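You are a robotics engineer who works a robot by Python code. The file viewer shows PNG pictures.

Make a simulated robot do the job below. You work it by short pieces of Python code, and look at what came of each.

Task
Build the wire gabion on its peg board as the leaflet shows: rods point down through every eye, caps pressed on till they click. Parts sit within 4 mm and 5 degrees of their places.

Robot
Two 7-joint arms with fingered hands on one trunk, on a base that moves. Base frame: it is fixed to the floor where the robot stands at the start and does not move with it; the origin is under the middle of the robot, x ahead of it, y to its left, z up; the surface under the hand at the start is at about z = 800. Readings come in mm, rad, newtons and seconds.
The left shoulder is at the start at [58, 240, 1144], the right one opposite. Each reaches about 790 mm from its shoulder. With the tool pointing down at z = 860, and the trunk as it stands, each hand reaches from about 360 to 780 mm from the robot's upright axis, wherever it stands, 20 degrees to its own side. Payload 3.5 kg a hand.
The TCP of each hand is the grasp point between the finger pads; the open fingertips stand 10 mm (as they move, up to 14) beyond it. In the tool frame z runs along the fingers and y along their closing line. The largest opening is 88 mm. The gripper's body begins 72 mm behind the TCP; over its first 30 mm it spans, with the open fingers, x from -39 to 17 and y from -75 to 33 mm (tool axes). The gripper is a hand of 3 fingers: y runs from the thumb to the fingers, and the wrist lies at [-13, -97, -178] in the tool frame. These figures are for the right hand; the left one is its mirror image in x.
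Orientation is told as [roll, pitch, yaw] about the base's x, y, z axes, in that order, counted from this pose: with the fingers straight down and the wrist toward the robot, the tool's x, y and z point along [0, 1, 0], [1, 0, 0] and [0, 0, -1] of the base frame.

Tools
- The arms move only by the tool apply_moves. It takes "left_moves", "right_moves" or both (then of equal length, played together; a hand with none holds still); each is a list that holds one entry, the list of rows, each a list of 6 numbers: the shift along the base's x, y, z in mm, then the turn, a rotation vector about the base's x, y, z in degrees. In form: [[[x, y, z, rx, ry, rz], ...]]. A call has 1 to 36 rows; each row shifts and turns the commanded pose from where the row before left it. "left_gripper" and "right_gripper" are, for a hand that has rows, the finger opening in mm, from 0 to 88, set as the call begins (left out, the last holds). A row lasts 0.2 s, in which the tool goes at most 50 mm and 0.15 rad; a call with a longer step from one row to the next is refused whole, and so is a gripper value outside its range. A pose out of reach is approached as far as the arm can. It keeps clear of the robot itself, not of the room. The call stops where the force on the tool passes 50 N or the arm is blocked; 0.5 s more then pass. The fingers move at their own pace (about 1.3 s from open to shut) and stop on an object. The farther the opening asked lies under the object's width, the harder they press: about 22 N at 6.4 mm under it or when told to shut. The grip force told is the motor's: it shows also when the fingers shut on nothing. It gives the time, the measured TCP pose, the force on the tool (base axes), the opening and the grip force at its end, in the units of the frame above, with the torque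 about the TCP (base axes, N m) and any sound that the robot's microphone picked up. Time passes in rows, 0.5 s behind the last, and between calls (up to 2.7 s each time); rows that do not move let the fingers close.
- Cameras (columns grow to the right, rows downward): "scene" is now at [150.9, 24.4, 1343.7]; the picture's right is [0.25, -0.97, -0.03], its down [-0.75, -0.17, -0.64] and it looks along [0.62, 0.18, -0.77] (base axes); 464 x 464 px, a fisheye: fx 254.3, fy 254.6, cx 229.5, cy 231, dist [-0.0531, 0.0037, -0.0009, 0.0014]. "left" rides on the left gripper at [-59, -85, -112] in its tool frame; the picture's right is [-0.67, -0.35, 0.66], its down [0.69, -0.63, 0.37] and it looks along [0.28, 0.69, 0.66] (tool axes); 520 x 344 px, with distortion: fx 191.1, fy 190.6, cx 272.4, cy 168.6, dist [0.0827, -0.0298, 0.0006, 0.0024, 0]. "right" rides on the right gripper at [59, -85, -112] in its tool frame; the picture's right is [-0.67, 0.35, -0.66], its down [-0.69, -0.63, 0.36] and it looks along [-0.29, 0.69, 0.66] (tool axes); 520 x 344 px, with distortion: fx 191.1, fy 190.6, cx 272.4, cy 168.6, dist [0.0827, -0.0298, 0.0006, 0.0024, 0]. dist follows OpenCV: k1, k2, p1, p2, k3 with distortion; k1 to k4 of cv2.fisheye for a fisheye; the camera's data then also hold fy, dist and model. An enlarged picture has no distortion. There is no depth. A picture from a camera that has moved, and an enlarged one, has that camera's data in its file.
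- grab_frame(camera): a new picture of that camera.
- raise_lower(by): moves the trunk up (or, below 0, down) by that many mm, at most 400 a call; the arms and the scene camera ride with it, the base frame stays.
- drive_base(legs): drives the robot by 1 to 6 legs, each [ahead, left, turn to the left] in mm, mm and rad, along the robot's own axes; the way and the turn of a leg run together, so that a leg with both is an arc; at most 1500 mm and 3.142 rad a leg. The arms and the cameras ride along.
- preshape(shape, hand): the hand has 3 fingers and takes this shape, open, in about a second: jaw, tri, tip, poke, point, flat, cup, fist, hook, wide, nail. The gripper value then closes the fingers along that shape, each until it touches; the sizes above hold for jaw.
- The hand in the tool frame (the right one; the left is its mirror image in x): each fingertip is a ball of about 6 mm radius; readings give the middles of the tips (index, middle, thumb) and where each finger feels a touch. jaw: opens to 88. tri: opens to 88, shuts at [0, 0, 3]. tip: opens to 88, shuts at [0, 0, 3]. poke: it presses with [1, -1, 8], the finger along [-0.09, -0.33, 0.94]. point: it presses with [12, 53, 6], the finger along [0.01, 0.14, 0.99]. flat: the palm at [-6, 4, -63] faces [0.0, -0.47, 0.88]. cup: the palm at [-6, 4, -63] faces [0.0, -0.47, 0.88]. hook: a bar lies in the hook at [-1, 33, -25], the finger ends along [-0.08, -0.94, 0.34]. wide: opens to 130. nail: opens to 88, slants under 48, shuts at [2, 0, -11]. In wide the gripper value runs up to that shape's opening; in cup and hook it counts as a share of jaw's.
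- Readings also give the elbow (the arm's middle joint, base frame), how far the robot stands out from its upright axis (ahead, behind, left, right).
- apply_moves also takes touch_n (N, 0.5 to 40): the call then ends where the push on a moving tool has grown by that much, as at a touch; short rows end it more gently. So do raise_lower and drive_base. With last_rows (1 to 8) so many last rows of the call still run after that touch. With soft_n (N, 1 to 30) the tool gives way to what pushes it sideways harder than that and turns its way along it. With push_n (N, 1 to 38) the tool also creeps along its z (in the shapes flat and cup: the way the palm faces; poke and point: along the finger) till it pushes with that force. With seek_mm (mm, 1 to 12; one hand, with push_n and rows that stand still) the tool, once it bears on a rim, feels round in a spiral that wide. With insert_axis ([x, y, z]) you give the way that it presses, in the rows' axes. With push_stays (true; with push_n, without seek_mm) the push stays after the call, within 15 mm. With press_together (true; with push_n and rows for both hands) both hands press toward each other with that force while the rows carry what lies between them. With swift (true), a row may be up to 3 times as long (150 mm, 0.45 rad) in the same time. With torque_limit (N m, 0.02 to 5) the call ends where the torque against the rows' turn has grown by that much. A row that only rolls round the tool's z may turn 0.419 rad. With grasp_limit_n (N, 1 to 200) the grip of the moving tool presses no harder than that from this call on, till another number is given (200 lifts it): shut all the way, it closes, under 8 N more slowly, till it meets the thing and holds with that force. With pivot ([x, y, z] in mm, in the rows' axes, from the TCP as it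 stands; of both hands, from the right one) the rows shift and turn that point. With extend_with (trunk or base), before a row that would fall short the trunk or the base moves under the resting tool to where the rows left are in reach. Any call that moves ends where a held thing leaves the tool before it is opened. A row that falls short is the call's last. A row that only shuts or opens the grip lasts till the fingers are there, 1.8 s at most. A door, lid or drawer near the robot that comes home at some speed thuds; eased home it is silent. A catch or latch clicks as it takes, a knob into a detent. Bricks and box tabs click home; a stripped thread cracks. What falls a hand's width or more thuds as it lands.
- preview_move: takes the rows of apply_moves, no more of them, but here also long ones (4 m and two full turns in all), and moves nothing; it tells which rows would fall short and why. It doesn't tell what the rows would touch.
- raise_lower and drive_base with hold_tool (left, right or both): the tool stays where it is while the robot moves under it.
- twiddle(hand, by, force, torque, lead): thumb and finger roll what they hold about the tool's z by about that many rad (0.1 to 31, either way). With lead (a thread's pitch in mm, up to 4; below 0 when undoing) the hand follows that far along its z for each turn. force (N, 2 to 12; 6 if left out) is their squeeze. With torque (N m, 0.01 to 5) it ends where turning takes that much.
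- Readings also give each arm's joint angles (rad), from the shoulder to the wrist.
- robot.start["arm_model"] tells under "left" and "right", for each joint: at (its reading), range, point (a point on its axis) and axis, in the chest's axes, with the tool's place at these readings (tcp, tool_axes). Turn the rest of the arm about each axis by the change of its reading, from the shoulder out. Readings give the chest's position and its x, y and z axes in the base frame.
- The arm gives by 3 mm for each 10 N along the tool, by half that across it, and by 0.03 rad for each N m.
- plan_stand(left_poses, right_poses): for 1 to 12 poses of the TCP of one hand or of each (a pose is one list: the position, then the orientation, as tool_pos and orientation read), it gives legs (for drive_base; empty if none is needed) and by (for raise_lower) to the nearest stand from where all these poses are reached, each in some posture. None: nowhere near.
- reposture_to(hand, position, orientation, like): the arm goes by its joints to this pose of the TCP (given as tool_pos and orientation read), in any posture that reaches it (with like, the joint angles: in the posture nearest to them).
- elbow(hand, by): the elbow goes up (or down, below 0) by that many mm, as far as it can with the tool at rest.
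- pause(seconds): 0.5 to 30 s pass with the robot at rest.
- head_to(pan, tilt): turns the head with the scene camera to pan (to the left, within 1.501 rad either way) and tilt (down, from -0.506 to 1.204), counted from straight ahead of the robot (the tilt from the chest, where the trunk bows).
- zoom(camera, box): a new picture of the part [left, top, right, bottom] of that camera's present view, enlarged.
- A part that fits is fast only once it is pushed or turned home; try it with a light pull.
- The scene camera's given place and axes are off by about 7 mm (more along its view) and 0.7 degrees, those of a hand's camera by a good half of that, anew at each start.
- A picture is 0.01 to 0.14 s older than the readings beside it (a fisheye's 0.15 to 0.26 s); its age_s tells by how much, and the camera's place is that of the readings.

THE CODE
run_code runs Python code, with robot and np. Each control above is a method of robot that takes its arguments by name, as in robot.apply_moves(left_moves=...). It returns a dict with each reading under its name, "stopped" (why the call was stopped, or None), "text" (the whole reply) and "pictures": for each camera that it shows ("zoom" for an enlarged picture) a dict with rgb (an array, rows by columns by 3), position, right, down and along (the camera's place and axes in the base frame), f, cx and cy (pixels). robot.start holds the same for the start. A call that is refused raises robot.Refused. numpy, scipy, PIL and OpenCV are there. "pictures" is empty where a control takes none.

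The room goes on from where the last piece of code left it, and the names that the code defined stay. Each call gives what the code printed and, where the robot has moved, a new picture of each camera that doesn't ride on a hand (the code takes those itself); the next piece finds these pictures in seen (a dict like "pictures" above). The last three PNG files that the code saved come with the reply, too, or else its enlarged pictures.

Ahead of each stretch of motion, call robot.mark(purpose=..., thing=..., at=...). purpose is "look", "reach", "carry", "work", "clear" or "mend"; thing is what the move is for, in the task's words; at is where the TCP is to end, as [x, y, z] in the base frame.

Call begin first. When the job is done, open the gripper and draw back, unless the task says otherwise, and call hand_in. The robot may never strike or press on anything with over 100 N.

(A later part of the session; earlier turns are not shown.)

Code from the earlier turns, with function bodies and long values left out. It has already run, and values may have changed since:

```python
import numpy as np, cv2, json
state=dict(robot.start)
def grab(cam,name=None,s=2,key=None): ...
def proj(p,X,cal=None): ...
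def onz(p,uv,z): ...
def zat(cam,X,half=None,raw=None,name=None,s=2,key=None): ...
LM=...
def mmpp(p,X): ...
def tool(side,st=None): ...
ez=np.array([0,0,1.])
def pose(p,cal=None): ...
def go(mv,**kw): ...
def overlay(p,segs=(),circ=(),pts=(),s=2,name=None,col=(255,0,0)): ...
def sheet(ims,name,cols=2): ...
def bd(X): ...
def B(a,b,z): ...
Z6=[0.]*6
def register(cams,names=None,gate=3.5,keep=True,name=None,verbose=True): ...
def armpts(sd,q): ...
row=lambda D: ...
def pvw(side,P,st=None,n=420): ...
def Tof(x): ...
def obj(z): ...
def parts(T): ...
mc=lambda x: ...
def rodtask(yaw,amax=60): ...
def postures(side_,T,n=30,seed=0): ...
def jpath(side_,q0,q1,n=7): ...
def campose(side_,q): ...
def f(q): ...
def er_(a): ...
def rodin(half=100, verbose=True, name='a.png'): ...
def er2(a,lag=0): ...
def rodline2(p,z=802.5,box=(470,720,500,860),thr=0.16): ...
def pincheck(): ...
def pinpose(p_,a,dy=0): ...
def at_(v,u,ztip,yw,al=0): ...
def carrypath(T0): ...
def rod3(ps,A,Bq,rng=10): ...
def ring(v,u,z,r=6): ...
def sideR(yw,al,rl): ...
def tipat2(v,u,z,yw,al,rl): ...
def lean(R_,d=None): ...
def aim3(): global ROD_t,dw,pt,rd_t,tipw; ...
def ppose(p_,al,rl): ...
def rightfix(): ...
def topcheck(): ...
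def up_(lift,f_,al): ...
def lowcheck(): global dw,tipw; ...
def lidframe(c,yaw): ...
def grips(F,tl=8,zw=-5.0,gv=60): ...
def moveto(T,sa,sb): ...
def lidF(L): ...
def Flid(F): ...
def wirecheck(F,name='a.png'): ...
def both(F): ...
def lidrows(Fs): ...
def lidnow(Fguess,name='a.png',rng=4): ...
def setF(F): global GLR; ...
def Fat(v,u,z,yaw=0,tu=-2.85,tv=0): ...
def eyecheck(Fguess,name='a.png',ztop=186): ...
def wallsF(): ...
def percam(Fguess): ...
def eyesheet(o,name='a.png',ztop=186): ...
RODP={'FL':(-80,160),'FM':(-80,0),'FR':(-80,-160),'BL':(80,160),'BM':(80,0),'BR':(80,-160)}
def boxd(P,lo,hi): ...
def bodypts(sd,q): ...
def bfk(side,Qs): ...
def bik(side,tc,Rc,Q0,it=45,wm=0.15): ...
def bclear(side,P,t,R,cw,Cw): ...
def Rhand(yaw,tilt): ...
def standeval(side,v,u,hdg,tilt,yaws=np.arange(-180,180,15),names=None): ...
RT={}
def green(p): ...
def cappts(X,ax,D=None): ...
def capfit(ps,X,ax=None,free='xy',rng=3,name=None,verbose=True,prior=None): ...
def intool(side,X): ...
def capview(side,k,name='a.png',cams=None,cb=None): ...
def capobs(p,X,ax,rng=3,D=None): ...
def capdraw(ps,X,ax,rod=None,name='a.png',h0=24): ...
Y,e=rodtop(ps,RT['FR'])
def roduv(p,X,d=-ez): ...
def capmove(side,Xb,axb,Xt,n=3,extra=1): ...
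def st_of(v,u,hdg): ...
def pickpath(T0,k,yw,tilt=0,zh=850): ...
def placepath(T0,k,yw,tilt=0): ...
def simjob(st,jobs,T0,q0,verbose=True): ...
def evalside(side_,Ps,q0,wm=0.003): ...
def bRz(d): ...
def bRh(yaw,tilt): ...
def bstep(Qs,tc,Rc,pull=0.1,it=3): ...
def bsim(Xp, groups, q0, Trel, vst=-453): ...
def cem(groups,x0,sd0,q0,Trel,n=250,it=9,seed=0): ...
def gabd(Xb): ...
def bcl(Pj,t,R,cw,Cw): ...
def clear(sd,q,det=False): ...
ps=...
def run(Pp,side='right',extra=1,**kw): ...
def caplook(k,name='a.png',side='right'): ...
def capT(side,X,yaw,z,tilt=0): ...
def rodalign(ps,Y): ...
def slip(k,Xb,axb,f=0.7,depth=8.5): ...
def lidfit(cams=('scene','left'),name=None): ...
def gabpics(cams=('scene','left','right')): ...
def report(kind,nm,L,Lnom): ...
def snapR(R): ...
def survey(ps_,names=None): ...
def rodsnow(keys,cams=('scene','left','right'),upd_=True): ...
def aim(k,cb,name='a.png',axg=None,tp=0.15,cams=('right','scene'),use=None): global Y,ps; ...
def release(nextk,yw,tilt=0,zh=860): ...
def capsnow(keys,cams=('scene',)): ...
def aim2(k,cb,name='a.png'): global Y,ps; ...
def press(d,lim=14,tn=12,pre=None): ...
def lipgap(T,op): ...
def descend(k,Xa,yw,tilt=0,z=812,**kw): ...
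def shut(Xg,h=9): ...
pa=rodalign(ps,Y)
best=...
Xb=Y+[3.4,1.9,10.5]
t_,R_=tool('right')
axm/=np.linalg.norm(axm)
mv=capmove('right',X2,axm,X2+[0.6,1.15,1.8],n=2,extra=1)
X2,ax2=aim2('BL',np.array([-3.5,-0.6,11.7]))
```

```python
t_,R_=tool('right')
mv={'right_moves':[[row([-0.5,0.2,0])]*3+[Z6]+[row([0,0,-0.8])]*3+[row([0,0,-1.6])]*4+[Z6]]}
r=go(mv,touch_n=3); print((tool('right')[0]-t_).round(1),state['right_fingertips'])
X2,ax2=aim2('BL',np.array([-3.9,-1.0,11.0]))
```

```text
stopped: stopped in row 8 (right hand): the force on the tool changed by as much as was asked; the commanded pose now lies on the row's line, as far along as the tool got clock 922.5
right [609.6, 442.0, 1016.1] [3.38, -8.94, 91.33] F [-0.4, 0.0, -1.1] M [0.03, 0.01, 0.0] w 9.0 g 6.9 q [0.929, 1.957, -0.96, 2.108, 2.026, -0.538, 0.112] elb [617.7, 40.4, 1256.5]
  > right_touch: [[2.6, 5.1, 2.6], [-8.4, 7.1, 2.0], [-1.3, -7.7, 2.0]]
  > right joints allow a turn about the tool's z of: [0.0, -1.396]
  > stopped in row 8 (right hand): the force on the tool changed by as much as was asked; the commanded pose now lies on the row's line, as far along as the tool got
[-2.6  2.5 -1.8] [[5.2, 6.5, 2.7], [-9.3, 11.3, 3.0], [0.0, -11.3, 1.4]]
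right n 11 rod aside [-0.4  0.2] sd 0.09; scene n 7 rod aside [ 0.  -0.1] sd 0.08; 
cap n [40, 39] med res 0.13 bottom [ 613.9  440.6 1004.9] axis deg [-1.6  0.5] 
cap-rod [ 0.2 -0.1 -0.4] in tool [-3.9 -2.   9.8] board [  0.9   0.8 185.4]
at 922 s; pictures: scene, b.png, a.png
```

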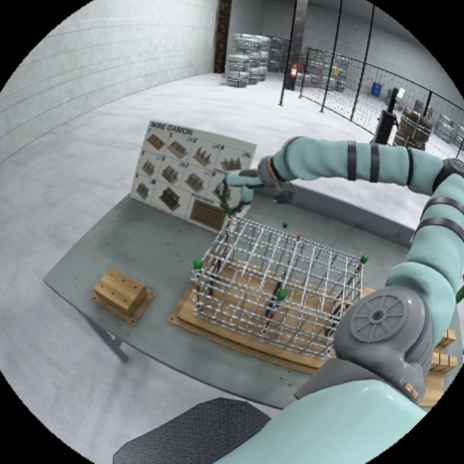

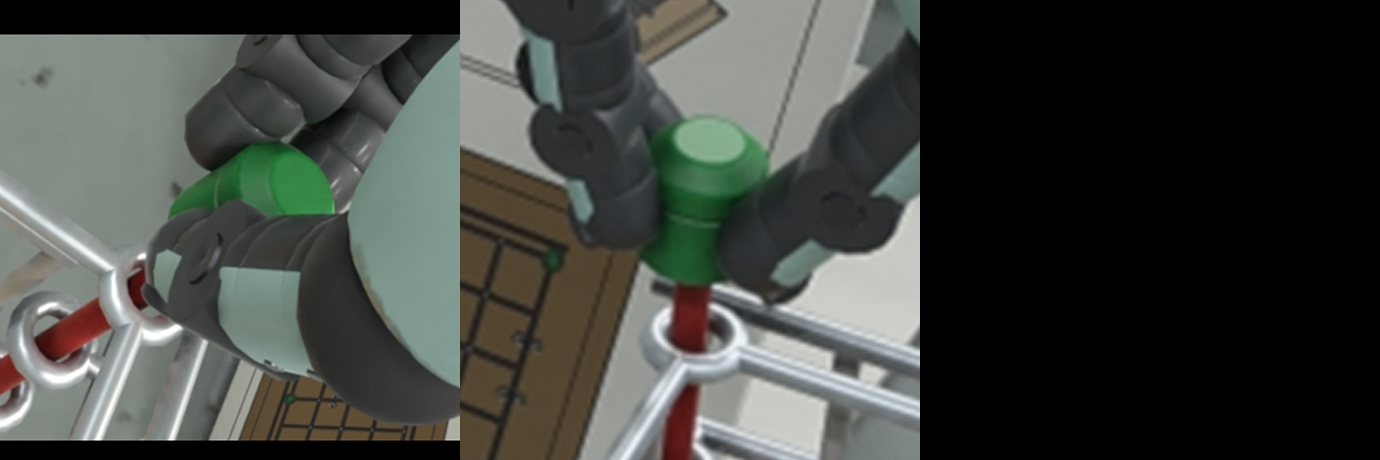

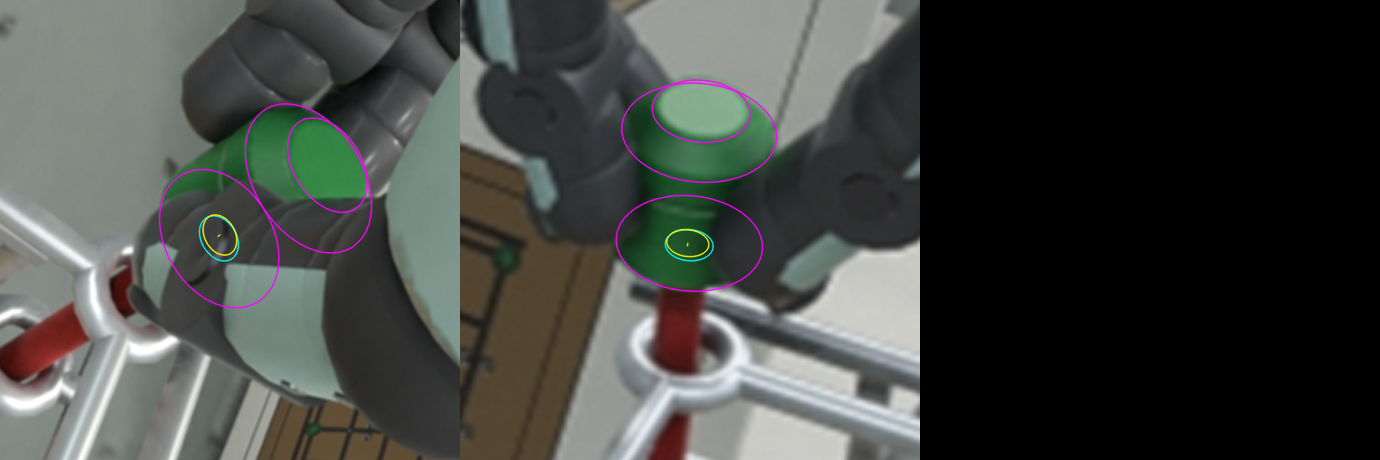

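```python
t_,R_=tool('right')
mv={'right_moves':[[row([0,0,-0.8])]*3+[row([0,0,-1.4])]*4+[Z6]]}
r=go(mv,touch_n=4); print((tool('right')[0]-t_).round(1),state['right_fingertips'])
X2,ax2=aim2('BL',np.array([-3.9,-2.0,9.8]))
```

```text
stopped: None clock 924.3
right [609.3, 439.6, 1009.4] [3.38, -8.94, 91.33] F [-0.8, 0.4, 0.4] M [0.01, -0.02, 0.02] w 9.0 g 6.9 q [0.915, 1.946, -0.969, 2.11, 1.998, -0.515, 0.115] elb [616.5, 40.8, 1255.6]
  > right_touch: [[2.2, 5.2, 3.2], [-7.4, 6.6, 2.1], [-0.5, -6.1, 2.0]]
  > right joints allow a turn about the tool's z of: [0.0, 0.0]
[-0.3 -2.4 -6.7] [[5.2, 6.5, 2.7], [-9.2, 10.5, 3.3], [0.0, -11.3, 1.4]]
right n 11 rod aside [ 0. -0.] sd 0.12; scene no rod; 
cap n [40, 46] med res 0.27 bottom [613.7 440.5 996.3] axis deg [-1.  -0.5] 
cap-rod [ 0.1 -0.2 -9.1] in tool [-3.6 -1.5 10. ] board [  0.8   0.7 176.7]
at 924 s; pictures: scene, b.png, a.png
```

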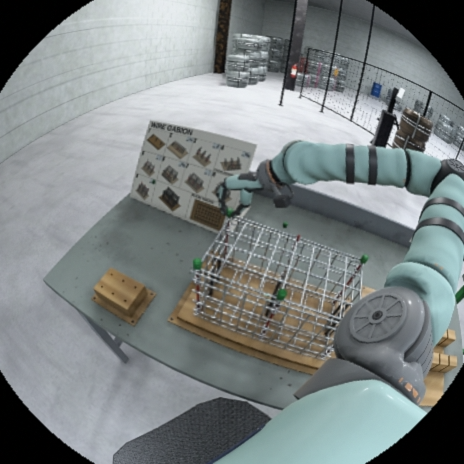

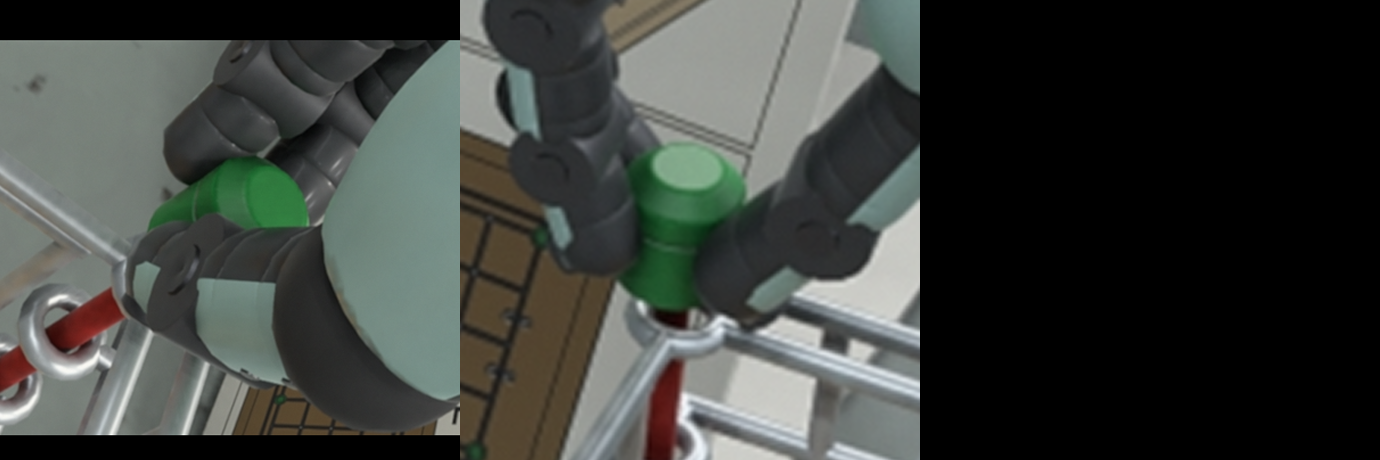

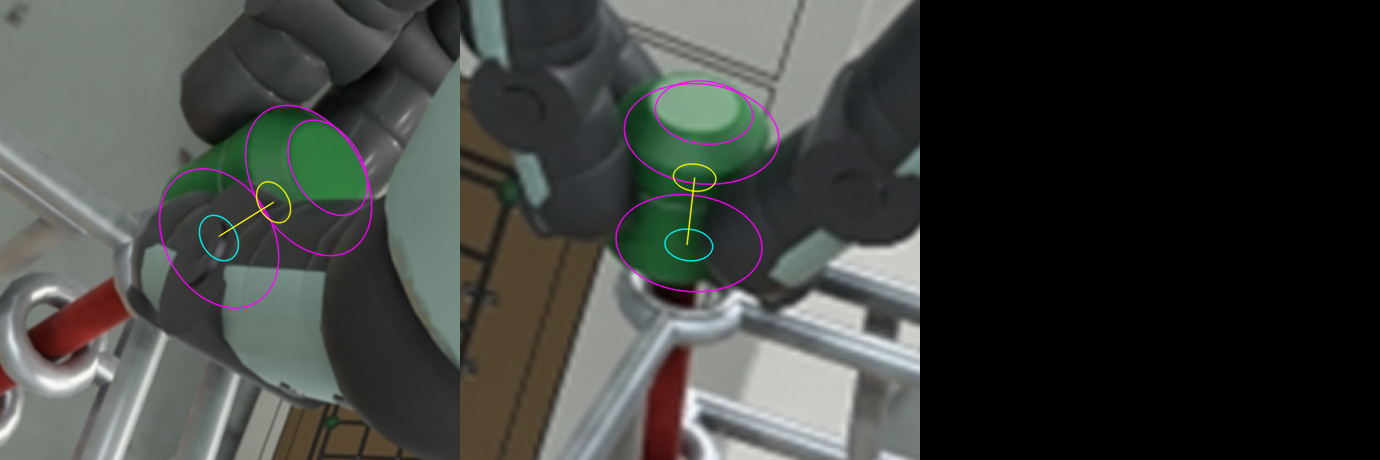

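```python
ok=press(8.0); print(ok)
X2,ax2=aim2('BL',np.array([-3.9,-1.5,8.5]))
```

```text
stopped: None clock 926.3
right [608.1, 441.1, 1005.7] [3.32, -9.0, 91.33] F [-0.8, -0.6, 7.3] M [-0.01, -0.04, 0.03] w 7.9 g 13.7 q [0.904, 1.937, -0.972, 2.11, 1.97, -0.503, 0.124] elb [621.1, 41.2, 1253.0]
  > right_touch: [[2.9, 4.0, 0.4], [-8.7, 8.7, 3.0], [0.1, -3.5, 1.7]]
  > right joints allow a turn about the tool's z of: [0.0, 0.0]
  > heard: snap
[[5.3, 4.3, 1.9], [-10.4, 10.5, 2.1], [0.7, -7.3, 1.9]] down [-1.2  1.5 -3.7]
True
right n 11 rod aside [-1.4  0.7] sd 0.08; scene no rod; 
cap n [27, 16] med res 0.25 bottom [615.1 441.8 993.3] axis deg [ 3.9 11.3] 
cap-rod [  1.5   1.1 -12.1] in tool [-7.1 -0.3  9.7] board [  2.3   1.9 173.7]
at 926 s; pictures: scene, b.png, a.png
```

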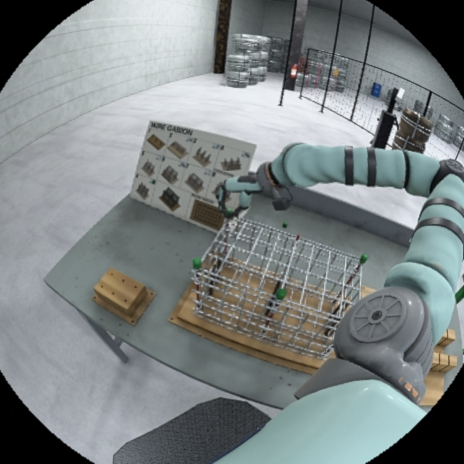

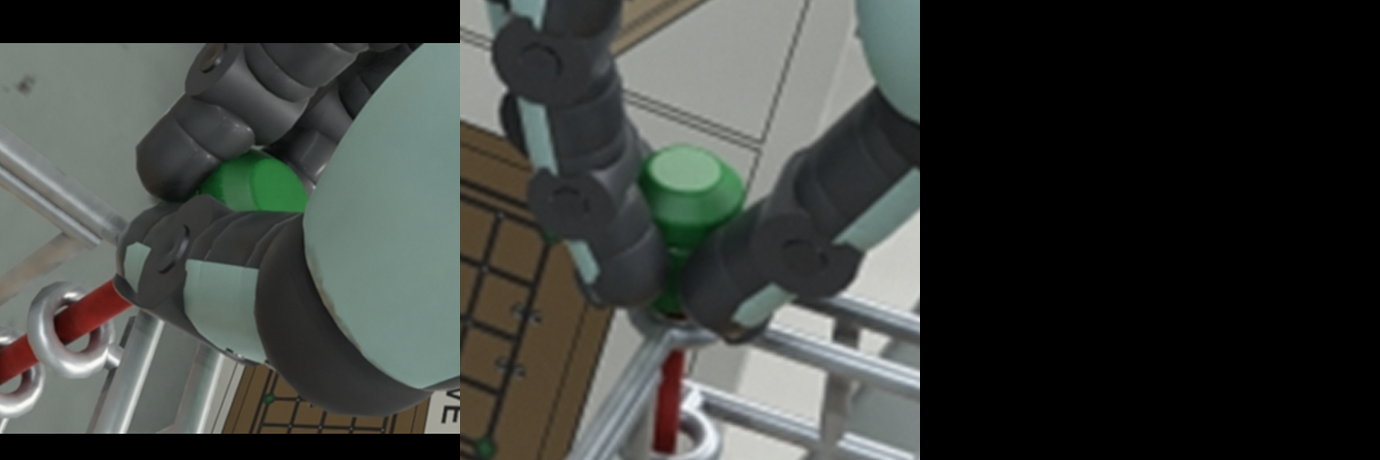

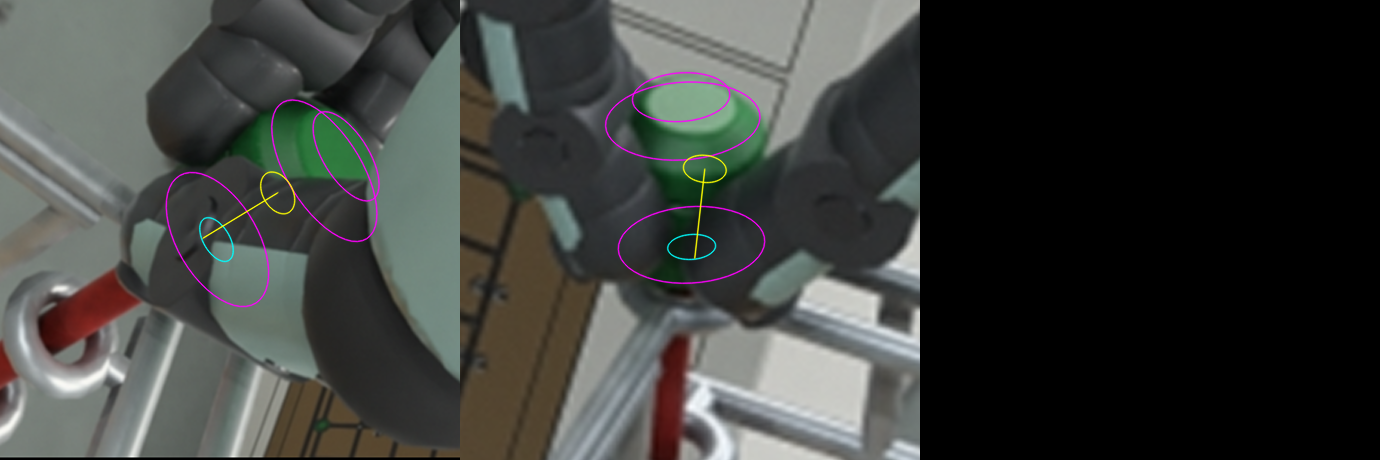

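```python
def release(nextk,yw,tilt=0,zh=860,up=5.0):
    t_,R_=tool('right'); robot.mark(purpose='clear',thing='cap',at=[float(v) for v in t_*[1,1,0]+[0,0,1045]])
    go({'right_moves':[[row([0,0,up])]]})
    t_,R_=tool('right'); P0=[(t_+[0,0,h],R_) for h in(1.5,14,38)]; Pp=P0+pickpath((t_+[0,0,38],R_),nextk,yw,tilt,zh)
    print([bd(p[0]).round(0).tolist() for p in Pp[:6]])
    robot.mark(purpose='reach',thing='cap',at=[float(v) for v in capT('right',LM[nextk],yw,812,tilt)[0]])
    return Pp
Pp=release('c1',30,up=4.0)
r=run(Pp,right_gripper=26)
Xa=caplook('c1')
register(['scene'],verbose=False); capsnow(['FL','FM','BL']); F=lidfit(('scene',)); rodsnow(['BM'],cams=('scene',),upd_=False)
ims=[]
for k in('BL','BM'):
    X=B(*RODP[k],178); p_=zat('scene',X); c=proj(p_,X)[0]; h=28/mmpp(p_,X); M=np.array([[200/h,0,200-c[0]*200/h],[0,200/h,200-c[1]*200/h]]); ims.append(cv2.warpAffine(np.asarray(p_['rgb']).astype(np.uint8),M,(400,400),flags=cv2.INTER_CUBIC))
sheet(ims,'b.png')
```

```text
stopped: None clock 927.0
right [609.1, 440.3, 1006.2] [3.38, -8.94, 91.33] F [-0.2, -0.8, 0.4] M [-0.02, 0.03, 0.0] w 7.8 g 11.8 q [0.908, 1.941, -0.97, 2.11, 1.981, -0.508, 0.12] elb [618.7, 43.3, 1254.5]
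  > right_touch: [[2.2, 4.3, 1.0], [-7.8, 8.4, 2.1], [-0.3, -2.8, 1.9]]
  > right joints allow a turn about the tool's z of: [0.0, 0.0]
[[76.0, 161.0, 188.0], [76.0, 161.0, 201.0], [76.0, 161.0, 225.0], [85.0, 157.0, 225.0], [101.0, 149.0, 227.0], [118.0, 142.0, 229.0]]
17 err 0.1 min|q6| 0.52 margins [1.84, 0.55, 1.52, 0.4, 0.76, 1.79, 1.89] maxstep 0.18 [38, 49, 72, 75, 80, 87, 95, 96, 97, 96, 94, 95, 102, 107, 106, 91, 79] every row is in reach
stopped: None clock 931.6
right [880.6, 344.7, 858.6] [0.06, 0.34, 30.02] F [-0.6, 0.2, 0.2] M [-0.02, 0.03, -0.03] w 27.2 g 0.1 q [0.682, 1.63, -1.044, 1.346, 1.419, -0.667, 1.054] elb [643.6, 79.4, 1163.7]
  > right joints allow a turn about the tool's z of: [1.745, 0.0]
   model [0.69, 1.62, -1.05, 1.34, 1.41, -0.67, 1.06] clear now 79
cap n [90] med res 0.01 bottom [884.1 346.8 800. ] axis deg [-0.  0.] 
cap n [90] med res 0.05 bottom [884.5 346.8 799.3] axis deg [ 0. -0.] 
vs LM [ 0.6  2.6 -0. ] in tool [-0.   4.4 58.6]
FL [  0.6  -0.6 175.4]; FM [  0.8   0.  175.4]; BL [  0.3   0.4 175.4]; 
lid [  1.6   1.2 169.8] [-0.01, -0.05, 0.05] score 0.29 5
BM [('scene', [0.0, 1.0])]
at 932 s; pictures: scene, a.png, b.png
```

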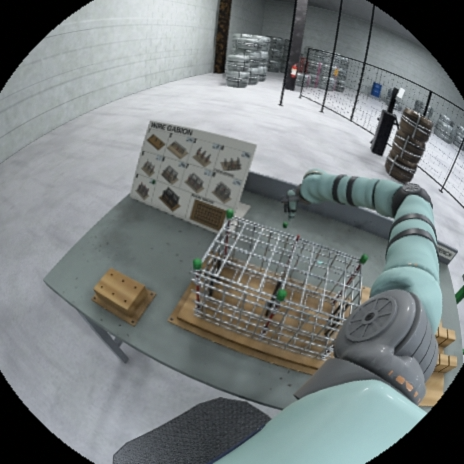

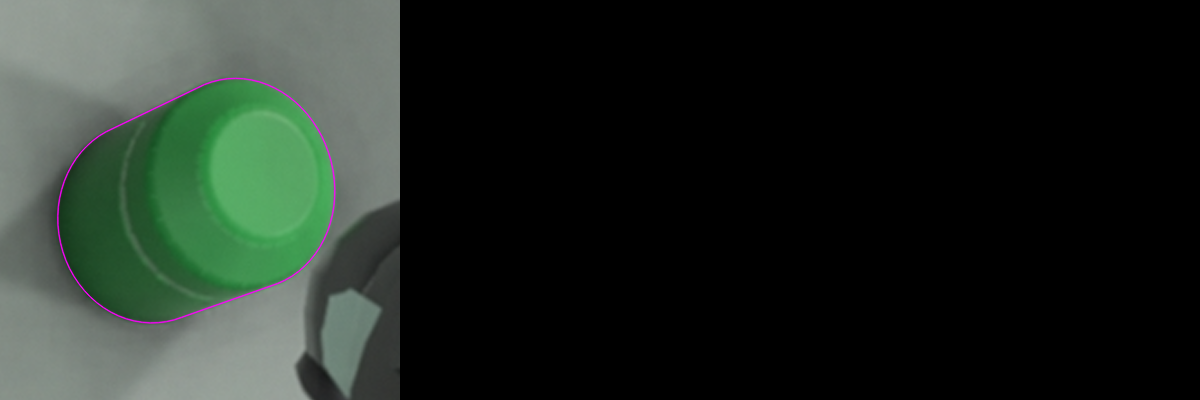

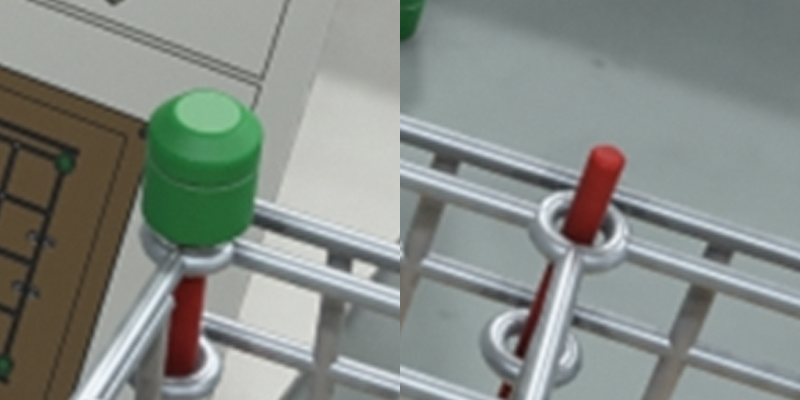

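```python
RT['BM']=B(80.0,0.9,185.8)
Xg=descend('c1',Xa,30,0,z=813)
for yw in(90,100,110):
    Pp=placepath(tool('right'),'BM',yw); Pp+=[(Pp[-1][0]-[0,0,25],Pp[-1][1])]; qs,tx=evalside('right',Pp,state['right_joint angles']); print(yw,tx,qs[-1].round(2).tolist(),armpts('right',qs[-1])[0][3].round(0),pvw('right',Pp))
```

```text
[np.float64(97.8), np.float64(96.5), np.float64(95.8), np.float64(95.8), np.float64(95.8)]
5 err 0.1 min|q6| 0.60 margins [1.81, 0.95, 1.5, 1.18, 1.46, 2.2, 1.92] maxstep 0.03 [74, 67, 59, 52, 49] every row is in reach
stopped: None clock 932.9
right [884.5, 348.8, 813.3] [0.06, 0.11, 30.14] F [-0.1, 0.4, -0.1] M [0.03, -0.02, 0.0] w 27.2 g 0.0 q [0.654, 1.515, -1.052, 1.239, 1.33, -0.602, 1.058] elb [648.4, 94.6, 1133.9]
  > right joints allow a turn about the tool's z of: [1.571, 0.0]
   model [0.66, 1.51, -1.06, 1.25, 1.31, -0.6, 1.08] clear now 49
cap n [64] med res 0.08 bottom [882.8 346.9 800. ] axis deg [-0.  0.] 
cap n [65] med res 0.05 bottom [883.7 346.9 799.1] axis deg [0. 0.] 
vs LM [-1.3  0.1 -0. ] in tool [-0.8 -2.4 13.3]
90 err 0.1 min|q6| 0.63 margins [1.63, 0.13, 1.02, 0.22, 0.41, 2.03, 1.92] maxstep 0.20 [1.31, 2.4, -1.55, 2.3, 2.32, -0.63, -0.36] [ 537.  -61. 1291.] every row is in reach
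100 err 0.1 min|q6| 0.64 margins [1.57, 0.17, 0.97, 0.28, 0.27, 1.91, 1.93] maxstep 0.20 [1.37, 2.37, -1.6, 2.23, 2.49, -0.76, -0.6] [ 546.  -58. 1281.] every row is in reach
110 err 0.1 min|q6| 0.63 margins [1.54, 0.21, 0.94, 0.35, 0.14, 1.79, 1.93] maxstep 0.20 [1.41, 2.33, -1.62, 2.16, 2.63, -0.89, -0.78] [ 556.  -51. 1276.] every row is in reach
at 933 s; pictures: scene, a.png, b.png
```

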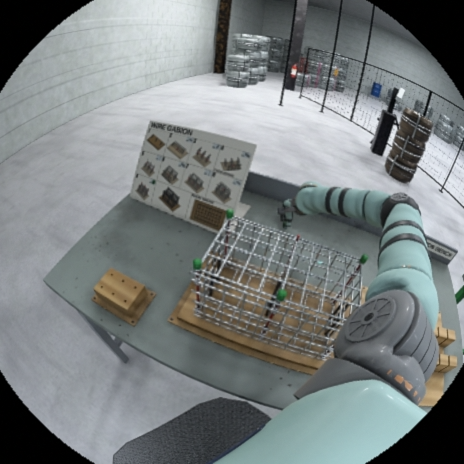

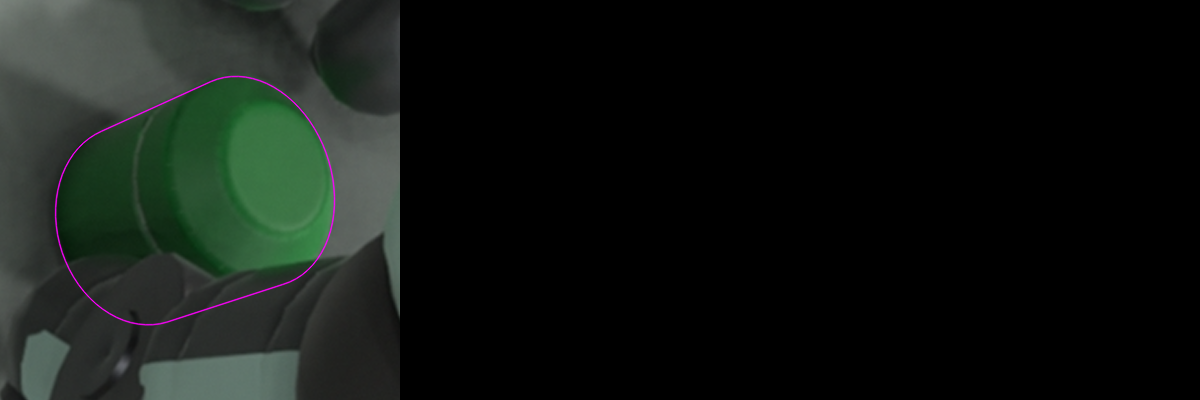

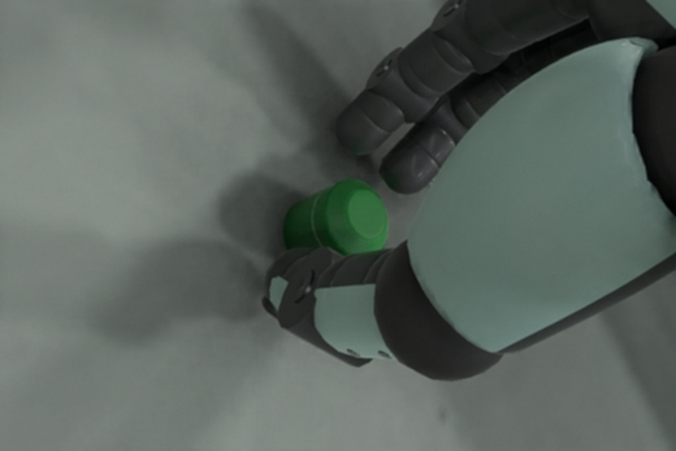

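```python
cb,ok=shut(Xg+[0.4,0,0])
if ok:
    Pp=placepath(tool('right'),'BM',100); Pp[-1]=(Pp[-1][0]+[0,0,2],Pp[-1][1])
    robot.mark(purpose='carry',thing='cap',at=[float(v) for v in Pp[-1][0]-23*ez])
    r=run(Pp); print(state['right_fingertips'])
    X2,ax2=aim2('BM',np.array([-2,0.4,12.5]))
    for p in ps:
        uv=roduv(p,Y)
        if uv is not None: print(p['cam'],'rod top at',(onz(p,uv[None],Y[2])[0]-Y)[:2].round(1),end='; ')
```

```text
stopped: None clock 934.2
right [882.0, 350.5, 813.6] [0.06, 0.0, 30.14] F [-0.3, -0.4, -0.1] M [-0.02, 0.03, 0.01] w 5.2 g 6.0 q [0.651, 1.52, -1.052, 1.253, 1.316, -0.602, 1.079] elb [647.1, 93.1, 1135.9]
  > left_mean force: [0.25, 0.19, 0.08]
  > right_mean force: [-0.14, 0.49, 0.16]
  > right_touch: [[1.9, 5.4, 3.7], [-6.8, 6.1, 3.4], [-1.6, -8.1, 2.2]]
  > right joints allow a turn about the tool's z of: [1.571, 0.0]
[[5.1, 6.8, 3.8], [-8.7, 10.3, 4.0], [0.4, -11.5, 2.7]]
cap n [39] med res 0.16 bottom [886.5 346.  800. ] axis deg [0.2 2.1] 
in tool [-6.1  1.6 13.6] [1.7 1.2]
17 err 0.1 min|q6| 0.64 margins [1.57, 0.17, 1.05, 0.29, 0.27, 1.91, 1.91] maxstep 0.20 [61, 86, 104, 93, 85, 89, 107, 110, 109, 105, 101, 98, 95, 92, 88, 73, 60] every row is in reach
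stopped: None clock 938.2
right [626.2, 279.1, 1028.8] [-0.06, 0.06, 99.81] F [-0.1, 0.1, 0.1] M [0.01, 0.01, 0.0] w 3.7 g 6.9 q [1.344, 2.41, -1.491, 2.218, 2.576, -0.848, -0.569] elb [533.8, -62.2, 1290.3]
  > right_touch: [[1.4, 3.0, 2.4], [-7.9, 7.2, 3.5], [-0.8, -6.4, 1.8]]
  > right joints allow a turn about the tool's z of: [0.524, -0.698]
   model [1.39, 2.4, -1.52, 2.22, 2.55, -0.86, -0.54] clear now 62
[[4.9, 4.2, 2.6], [-8.7, 10.3, 4.0], [1.1, -9.3, 2.7]]
right n 20 rod aside [-0.1  0. ] sd 0.14; scene n 10 rod aside [-0.   0.3] sd 0.05; 
cap n [23, 37] med res 0.11 bottom [ 631.4  280.9 1017. ] axis deg [ 3.1 -0.2] 
cap-rod [ 4.2 -0.4 11.7] in tool [-5.5  1.3 11.5] board [  4.1   0.2 197.5]
right rod top at [-2.1 -4.7]; scene rod top at [0.2 0.3];
at 938 s; pictures: scene, b.png, a.png
```

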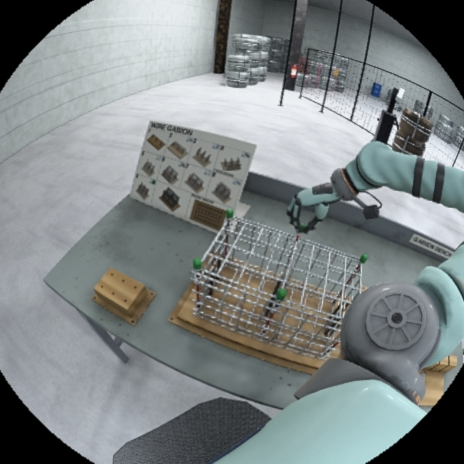

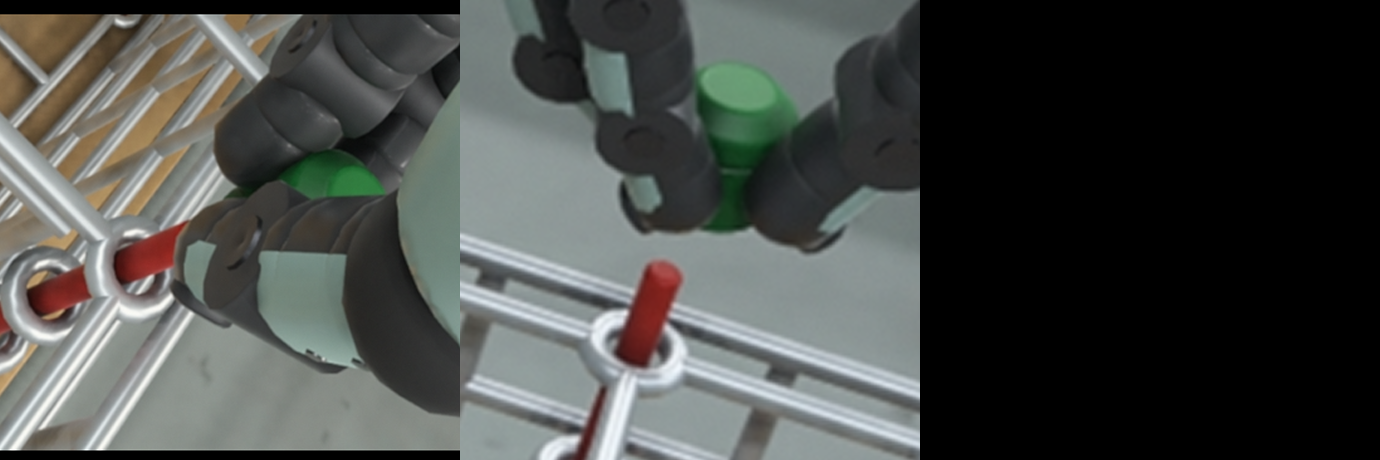

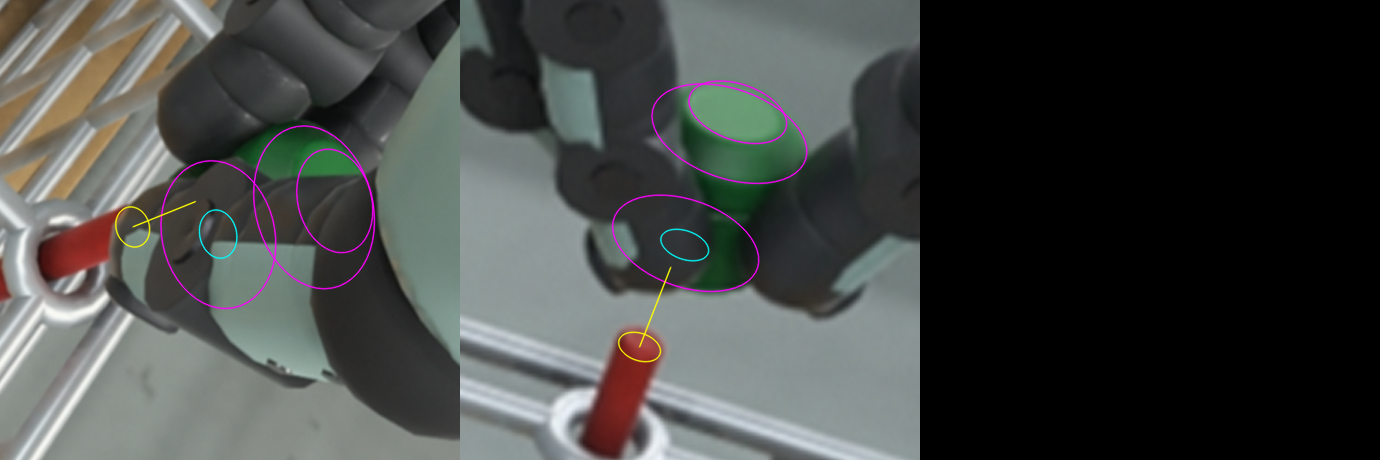

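```python
t_,R_=tool('right'); axm=np.r_[np.radians([3,0]),1]; axm/=np.linalg.norm(axm); Xm=Y+[4.1,-0.1,11.7]
mv=capmove('right',Xm,axm,Y+3.5*ez,n=2,extra=1); mv['right_moves'][0]+=[row([0,0,-2.2])]*5+[Z6]
robot.mark(purpose='work',thing='cap',at=[float(v) for v in t_+Y-Xm-11*ez])
r=go(mv,touch_n=2.5,grasp_limit_n=4,right_gripper=0); print((tool('right')[0]-t_).round(1),state['right_fingertips'])
X2,ax2=aim2('BM',np.array([-6,0.8,11.5]))
```

```text
stopped: None clock 940.4
right [622.1, 280.8, 1009.5] [-2.92, 0.52, 99.87] F [-0.3, -0.2, -0.7] M [0.02, 0.0, -0.01] w 6.1 g 4.1 q [1.311, 2.409, -1.52, 2.279, 2.452, -0.723, -0.578] elb [534.2, -60.4, 1291.2]
  > right_touch: [[0.7, 3.1, 1.9], [-7.8, 7.1, 2.7], [-2.6, -6.2, 2.0]]
  > right joints allow a turn about the tool's z of: [0.349, -1.047]
[ -4.1   1.7 -19.3] [[4.9, 4.2, 2.6], [-8.7, 10.3, 4.0], [-0.9, -10.2, 2.3]]
right n 11 rod aside [-0.1  0. ] sd 0.08; scene no rod; 
cap n [31, 51] med res 0.22 bottom [628.3 282.  998. ] axis deg [0.9 0. ] 
cap-rod [ 1.1  0.8 -7.3] in tool [-6.   0.9 10.9] board [  1.2   1.6 178.5]
at 940 s; pictures: scene, b.png, a.png
```

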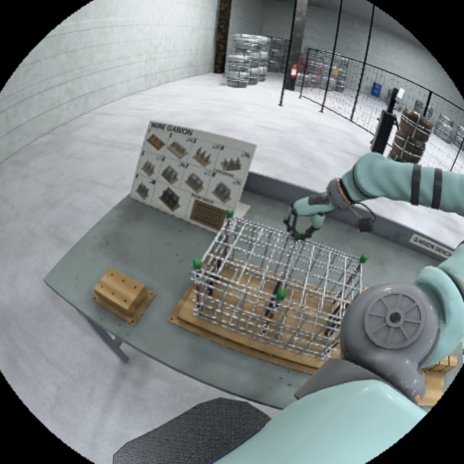

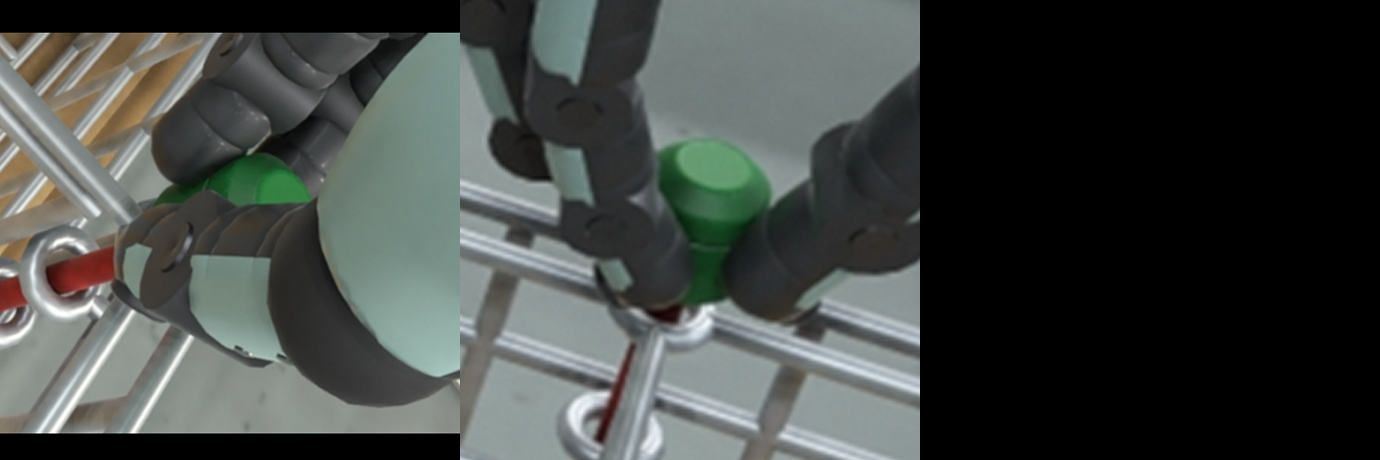

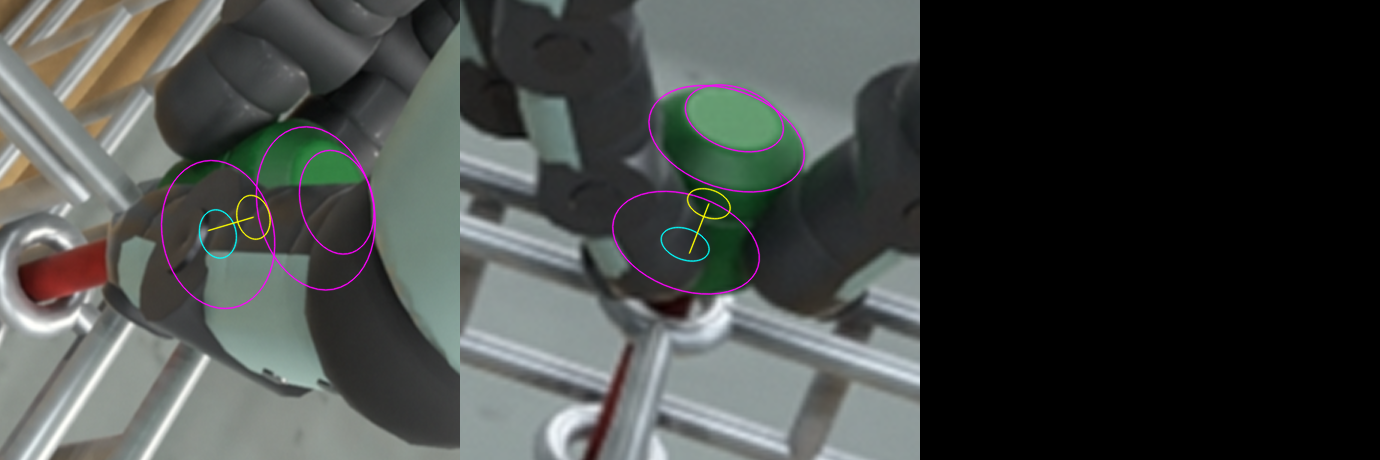

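```python
t1_,_=tool('right')
r=go({'right_moves':[[row([-0.2,-0.05,-1.45])]*6+[Z6]]},touch_n=12,grasp_limit_n=10,right_gripper=0); print(state['right_fingertips'],(tool('right')[0]-t1_).round(1))
X2,ax2=aim2('BM',np.array([-7,0.8,9]))
```

```text
stopped: None clock 942.0
right [620.3, 281.1, 1003.3] [-3.09, 0.57, 99.87] F [1.2, -0.2, 9.3] M [0.06, -0.06, 0.05] w 6.1 g 10.0 q [1.304, 2.4, -1.536, 2.285, 2.431, -0.693, -0.585] elb [534.6, -58.2, 1291.3]
  > right_touch: [[1.4, 2.3, 2.6], [-7.8, 6.9, 3.4], [-1.5, -6.4, 2.6]]
  > right joints allow a turn about the tool's z of: [0.349, -1.047]
  > heard: snap
[[4.7, 3.8, 2.5], [-9.8, 8.9, 2.7], [1.3, -9.0, 1.9]] [-1.8  0.3 -6.2]
right n 7 rod aside [-0.8  0.4] sd 0.05; scene no rod; 
cap n [15, 26] med res 0.07 bottom [624.4 280.4 995.1] axis deg [13.1  3.7] 
cap-rod [ -2.8  -0.9 -10.2] in tool [-3.8 -0.2  8.6] board [ -2.9   0.3 175.6]
at 942 s; pictures: scene, b.png, a.png
```

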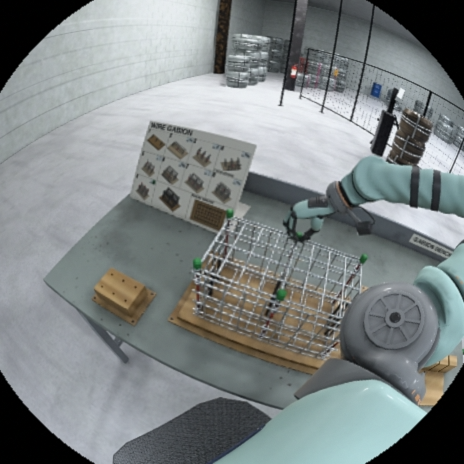

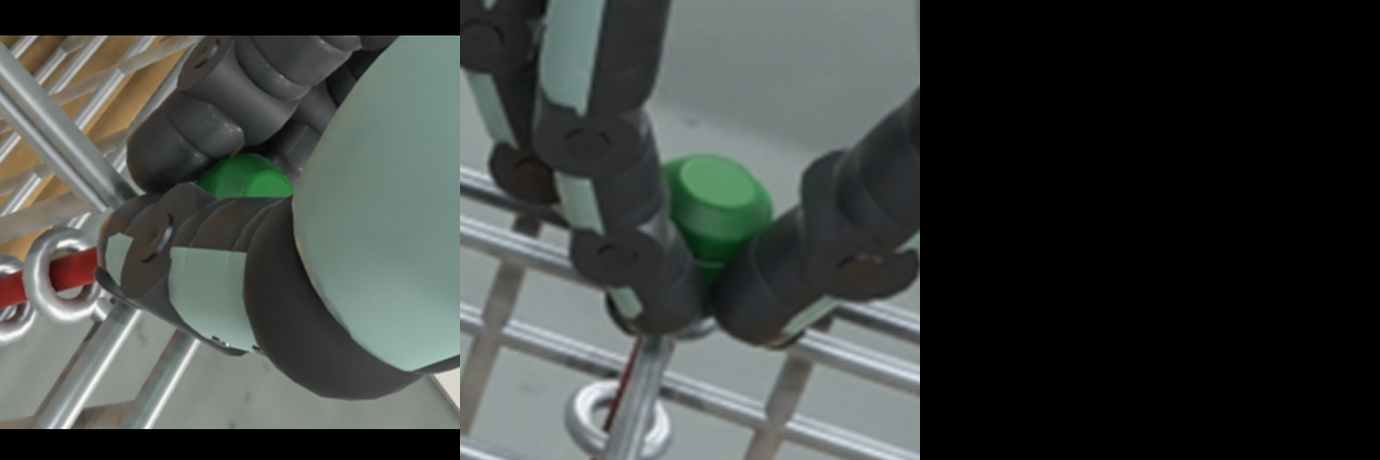

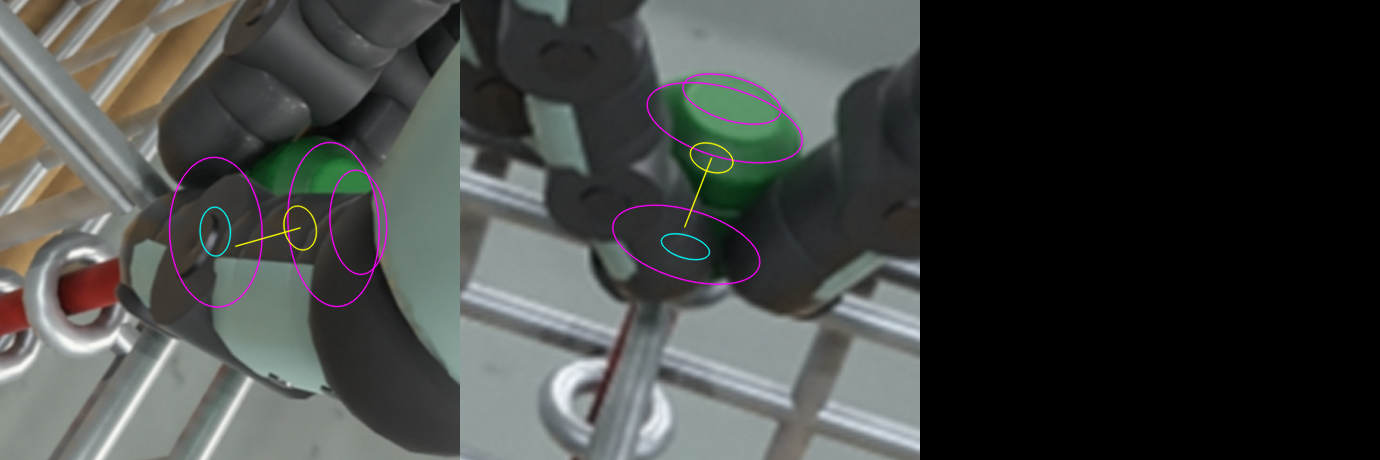

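```python
t_,R_=tool('right'); robot.mark(purpose='clear',thing='cap',at=[float(v) for v in t_*[1,1,0]+[0,0,1075]])
go({'right_moves':[[row([0,0,4.5])]]})
t_,R_=tool('right'); Pp=[(t_+[0,0,h],R_) for h in(1.5,14,38)]+[(t_+[0,6,68],Rhand(98,0))]
r=run(Pp,extra=1,right_gripper=30)
register(['scene','right','left'])
raws={c:grab(c) for c in('scene','right','left')}
ims=[]
for k in RODP:
    X=B(*RODP[k],175.4); ps_=[zat(c,X+6*ez,raw=raws[c]) for c in raws if (X-pose(raws[c])[1])@pose(raws[c])[0][:,2]>0.4*np.linalg.norm(X-pose(raws[c])[1])]; ps_=[p for p in ps_ if p is not None]
    Xf_,axf_,_=capfit(ps_,X,free='xyt',rng=3.5,prior=[0.01,0.01,100,0.05,0.05]); print(k,[p['cam'] for p in ps_],(bd(Xf_)-[*RODP[k],0]).round(1))
    p_=ps_[0]; c=proj(p_,X)[0]; h=28/mmpp(p_,X); M=np.array([[200/h,0,200-c[0]*200/h],[0,200/h,200-c[1]*200/h]]); ims.append(cv2.warpAffine(np.asarray(p_['rgb']).astype(np.uint8),M,(400,400),flags=cv2.INTER_CUBIC))
sheet(ims,'a.png',cols=3); F=lidfit(('scene','right'))
sheet([overlay(raws['right'],s=1.3),overlay(raws['left'],s=1.3)],'b.png')
```

```text
stopped: None clock 943.2
right [621.3, 280.5, 1005.1] [-2.98, 0.52, 99.81] F [0.7, -0.2, 0.8] M [0.02, -0.01, 0.02] w 4.8 g 9.7 q [1.307, 2.407, -1.532, 2.286, 2.44, -0.703, -0.585] elb [536.1, -60.0, 1292.8]
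  > right_touch: [[1.2, 2.1, 2.5], [-7.7, 7.2, 4.0], [-0.6, -5.9, 2.2]]
  > right joints allow a turn about the tool's z of: [0.349, -1.047]
4 err 0.0 min|q6| 0.70 margins [1.64, 0.13, 1.04, 0.23, 0.23, 1.9, 2.43] maxstep 0.12 [38, 51, 74, 103] every row is in reach
stopped: None clock 944.5
right [619.9, 285.6, 1072.7] [-0.11, 0.11, 98.2] F [0.1, 0.5, -0.2] M [0.0, -0.01, -0.01] w 26.0 g 0.0 q [1.374, 2.442, -1.351, 2.213, 2.62, -0.984, -0.396] elb [527.0, -64.4, 1289.4]
  > right joints allow a turn about the tool's z of: [1.047, -0.524]
   model [1.33, 2.44, -1.33, 2.21, 2.63, -0.96, -0.41] clear now 105
scene fix [-0.5 -0.  -0.1] [-0.5 -0.3  0.9] {'sFL': 0.1, 'sBL': 0.9, 'sBR': 0.5, 'rBL': 0.3, 'bFL': 0.2, 'bFR': 0.2, 'bBR': 0.1}
right fix [0.2 0.1 0. ] [-0.  0.  0.] {'bBR': 0.0}
left fix [-0.5  0.4  0.2] [-0.3  0.3  0.1] {'sFL': 0.5, 'rFL': 0.1, 'bFL': 0.1, 'bFR': 0.3}
cap n [90, 90, 82] med res 0.10 bottom [454.  425.2 994.9] axis deg [ 0.1 -0. ] 
FL ['scene', 'right', 'left'] [  0.3  -0.3 175.4]
cap n [90, 90, 77] med res 0.13 bottom [468.3 266.6 994.9] axis deg [-1.4  0.3] 
FM ['scene', 'right', 'left'] [  0.4   0.4 175.4]
numpy/_core/fromnumeric.py:3860: RuntimeWarning: Mean of empty slice.
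  return _methods._mean(a, axis=axis, dtype=dtype,
numpy/_core/_methods.py:144: RuntimeWarning: invalid value encountered in scalar divide
  ret = ret.dtype.type(ret / rcount)
cap n [0] med res nan bottom [482.2 106.7 994.9] axis deg [0. 0.] 
FR ['scene'] [ -0.    0.  175.4]
cap n [79, 90, 88] med res 0.15 bottom [612.9 440.1 994.9] axis deg [ 0.5 -0.1] 
BL ['scene', 'right', 'left'] [ -0.1   0.4 175.4]
cap n [90, 90, 75] med res 0.12 bottom [628.1 282.4 994.9] axis deg [1.1 1.3] 
BM ['scene', 'right', 'left'] [  0.9   2.  175.4]
cap n [89, 78] med res 0.25 bottom [643.9 121.9 994.9] axis deg [-0.1 -0. ] 
BR ['scene', 'left'] [  2.4   0.7 175.4]
lid [  0.6   1.3 170.5] [-0.09, 0.11, 0.11] score 0.27 9
at 944 s; pictures: scene, a.png, b.png
```

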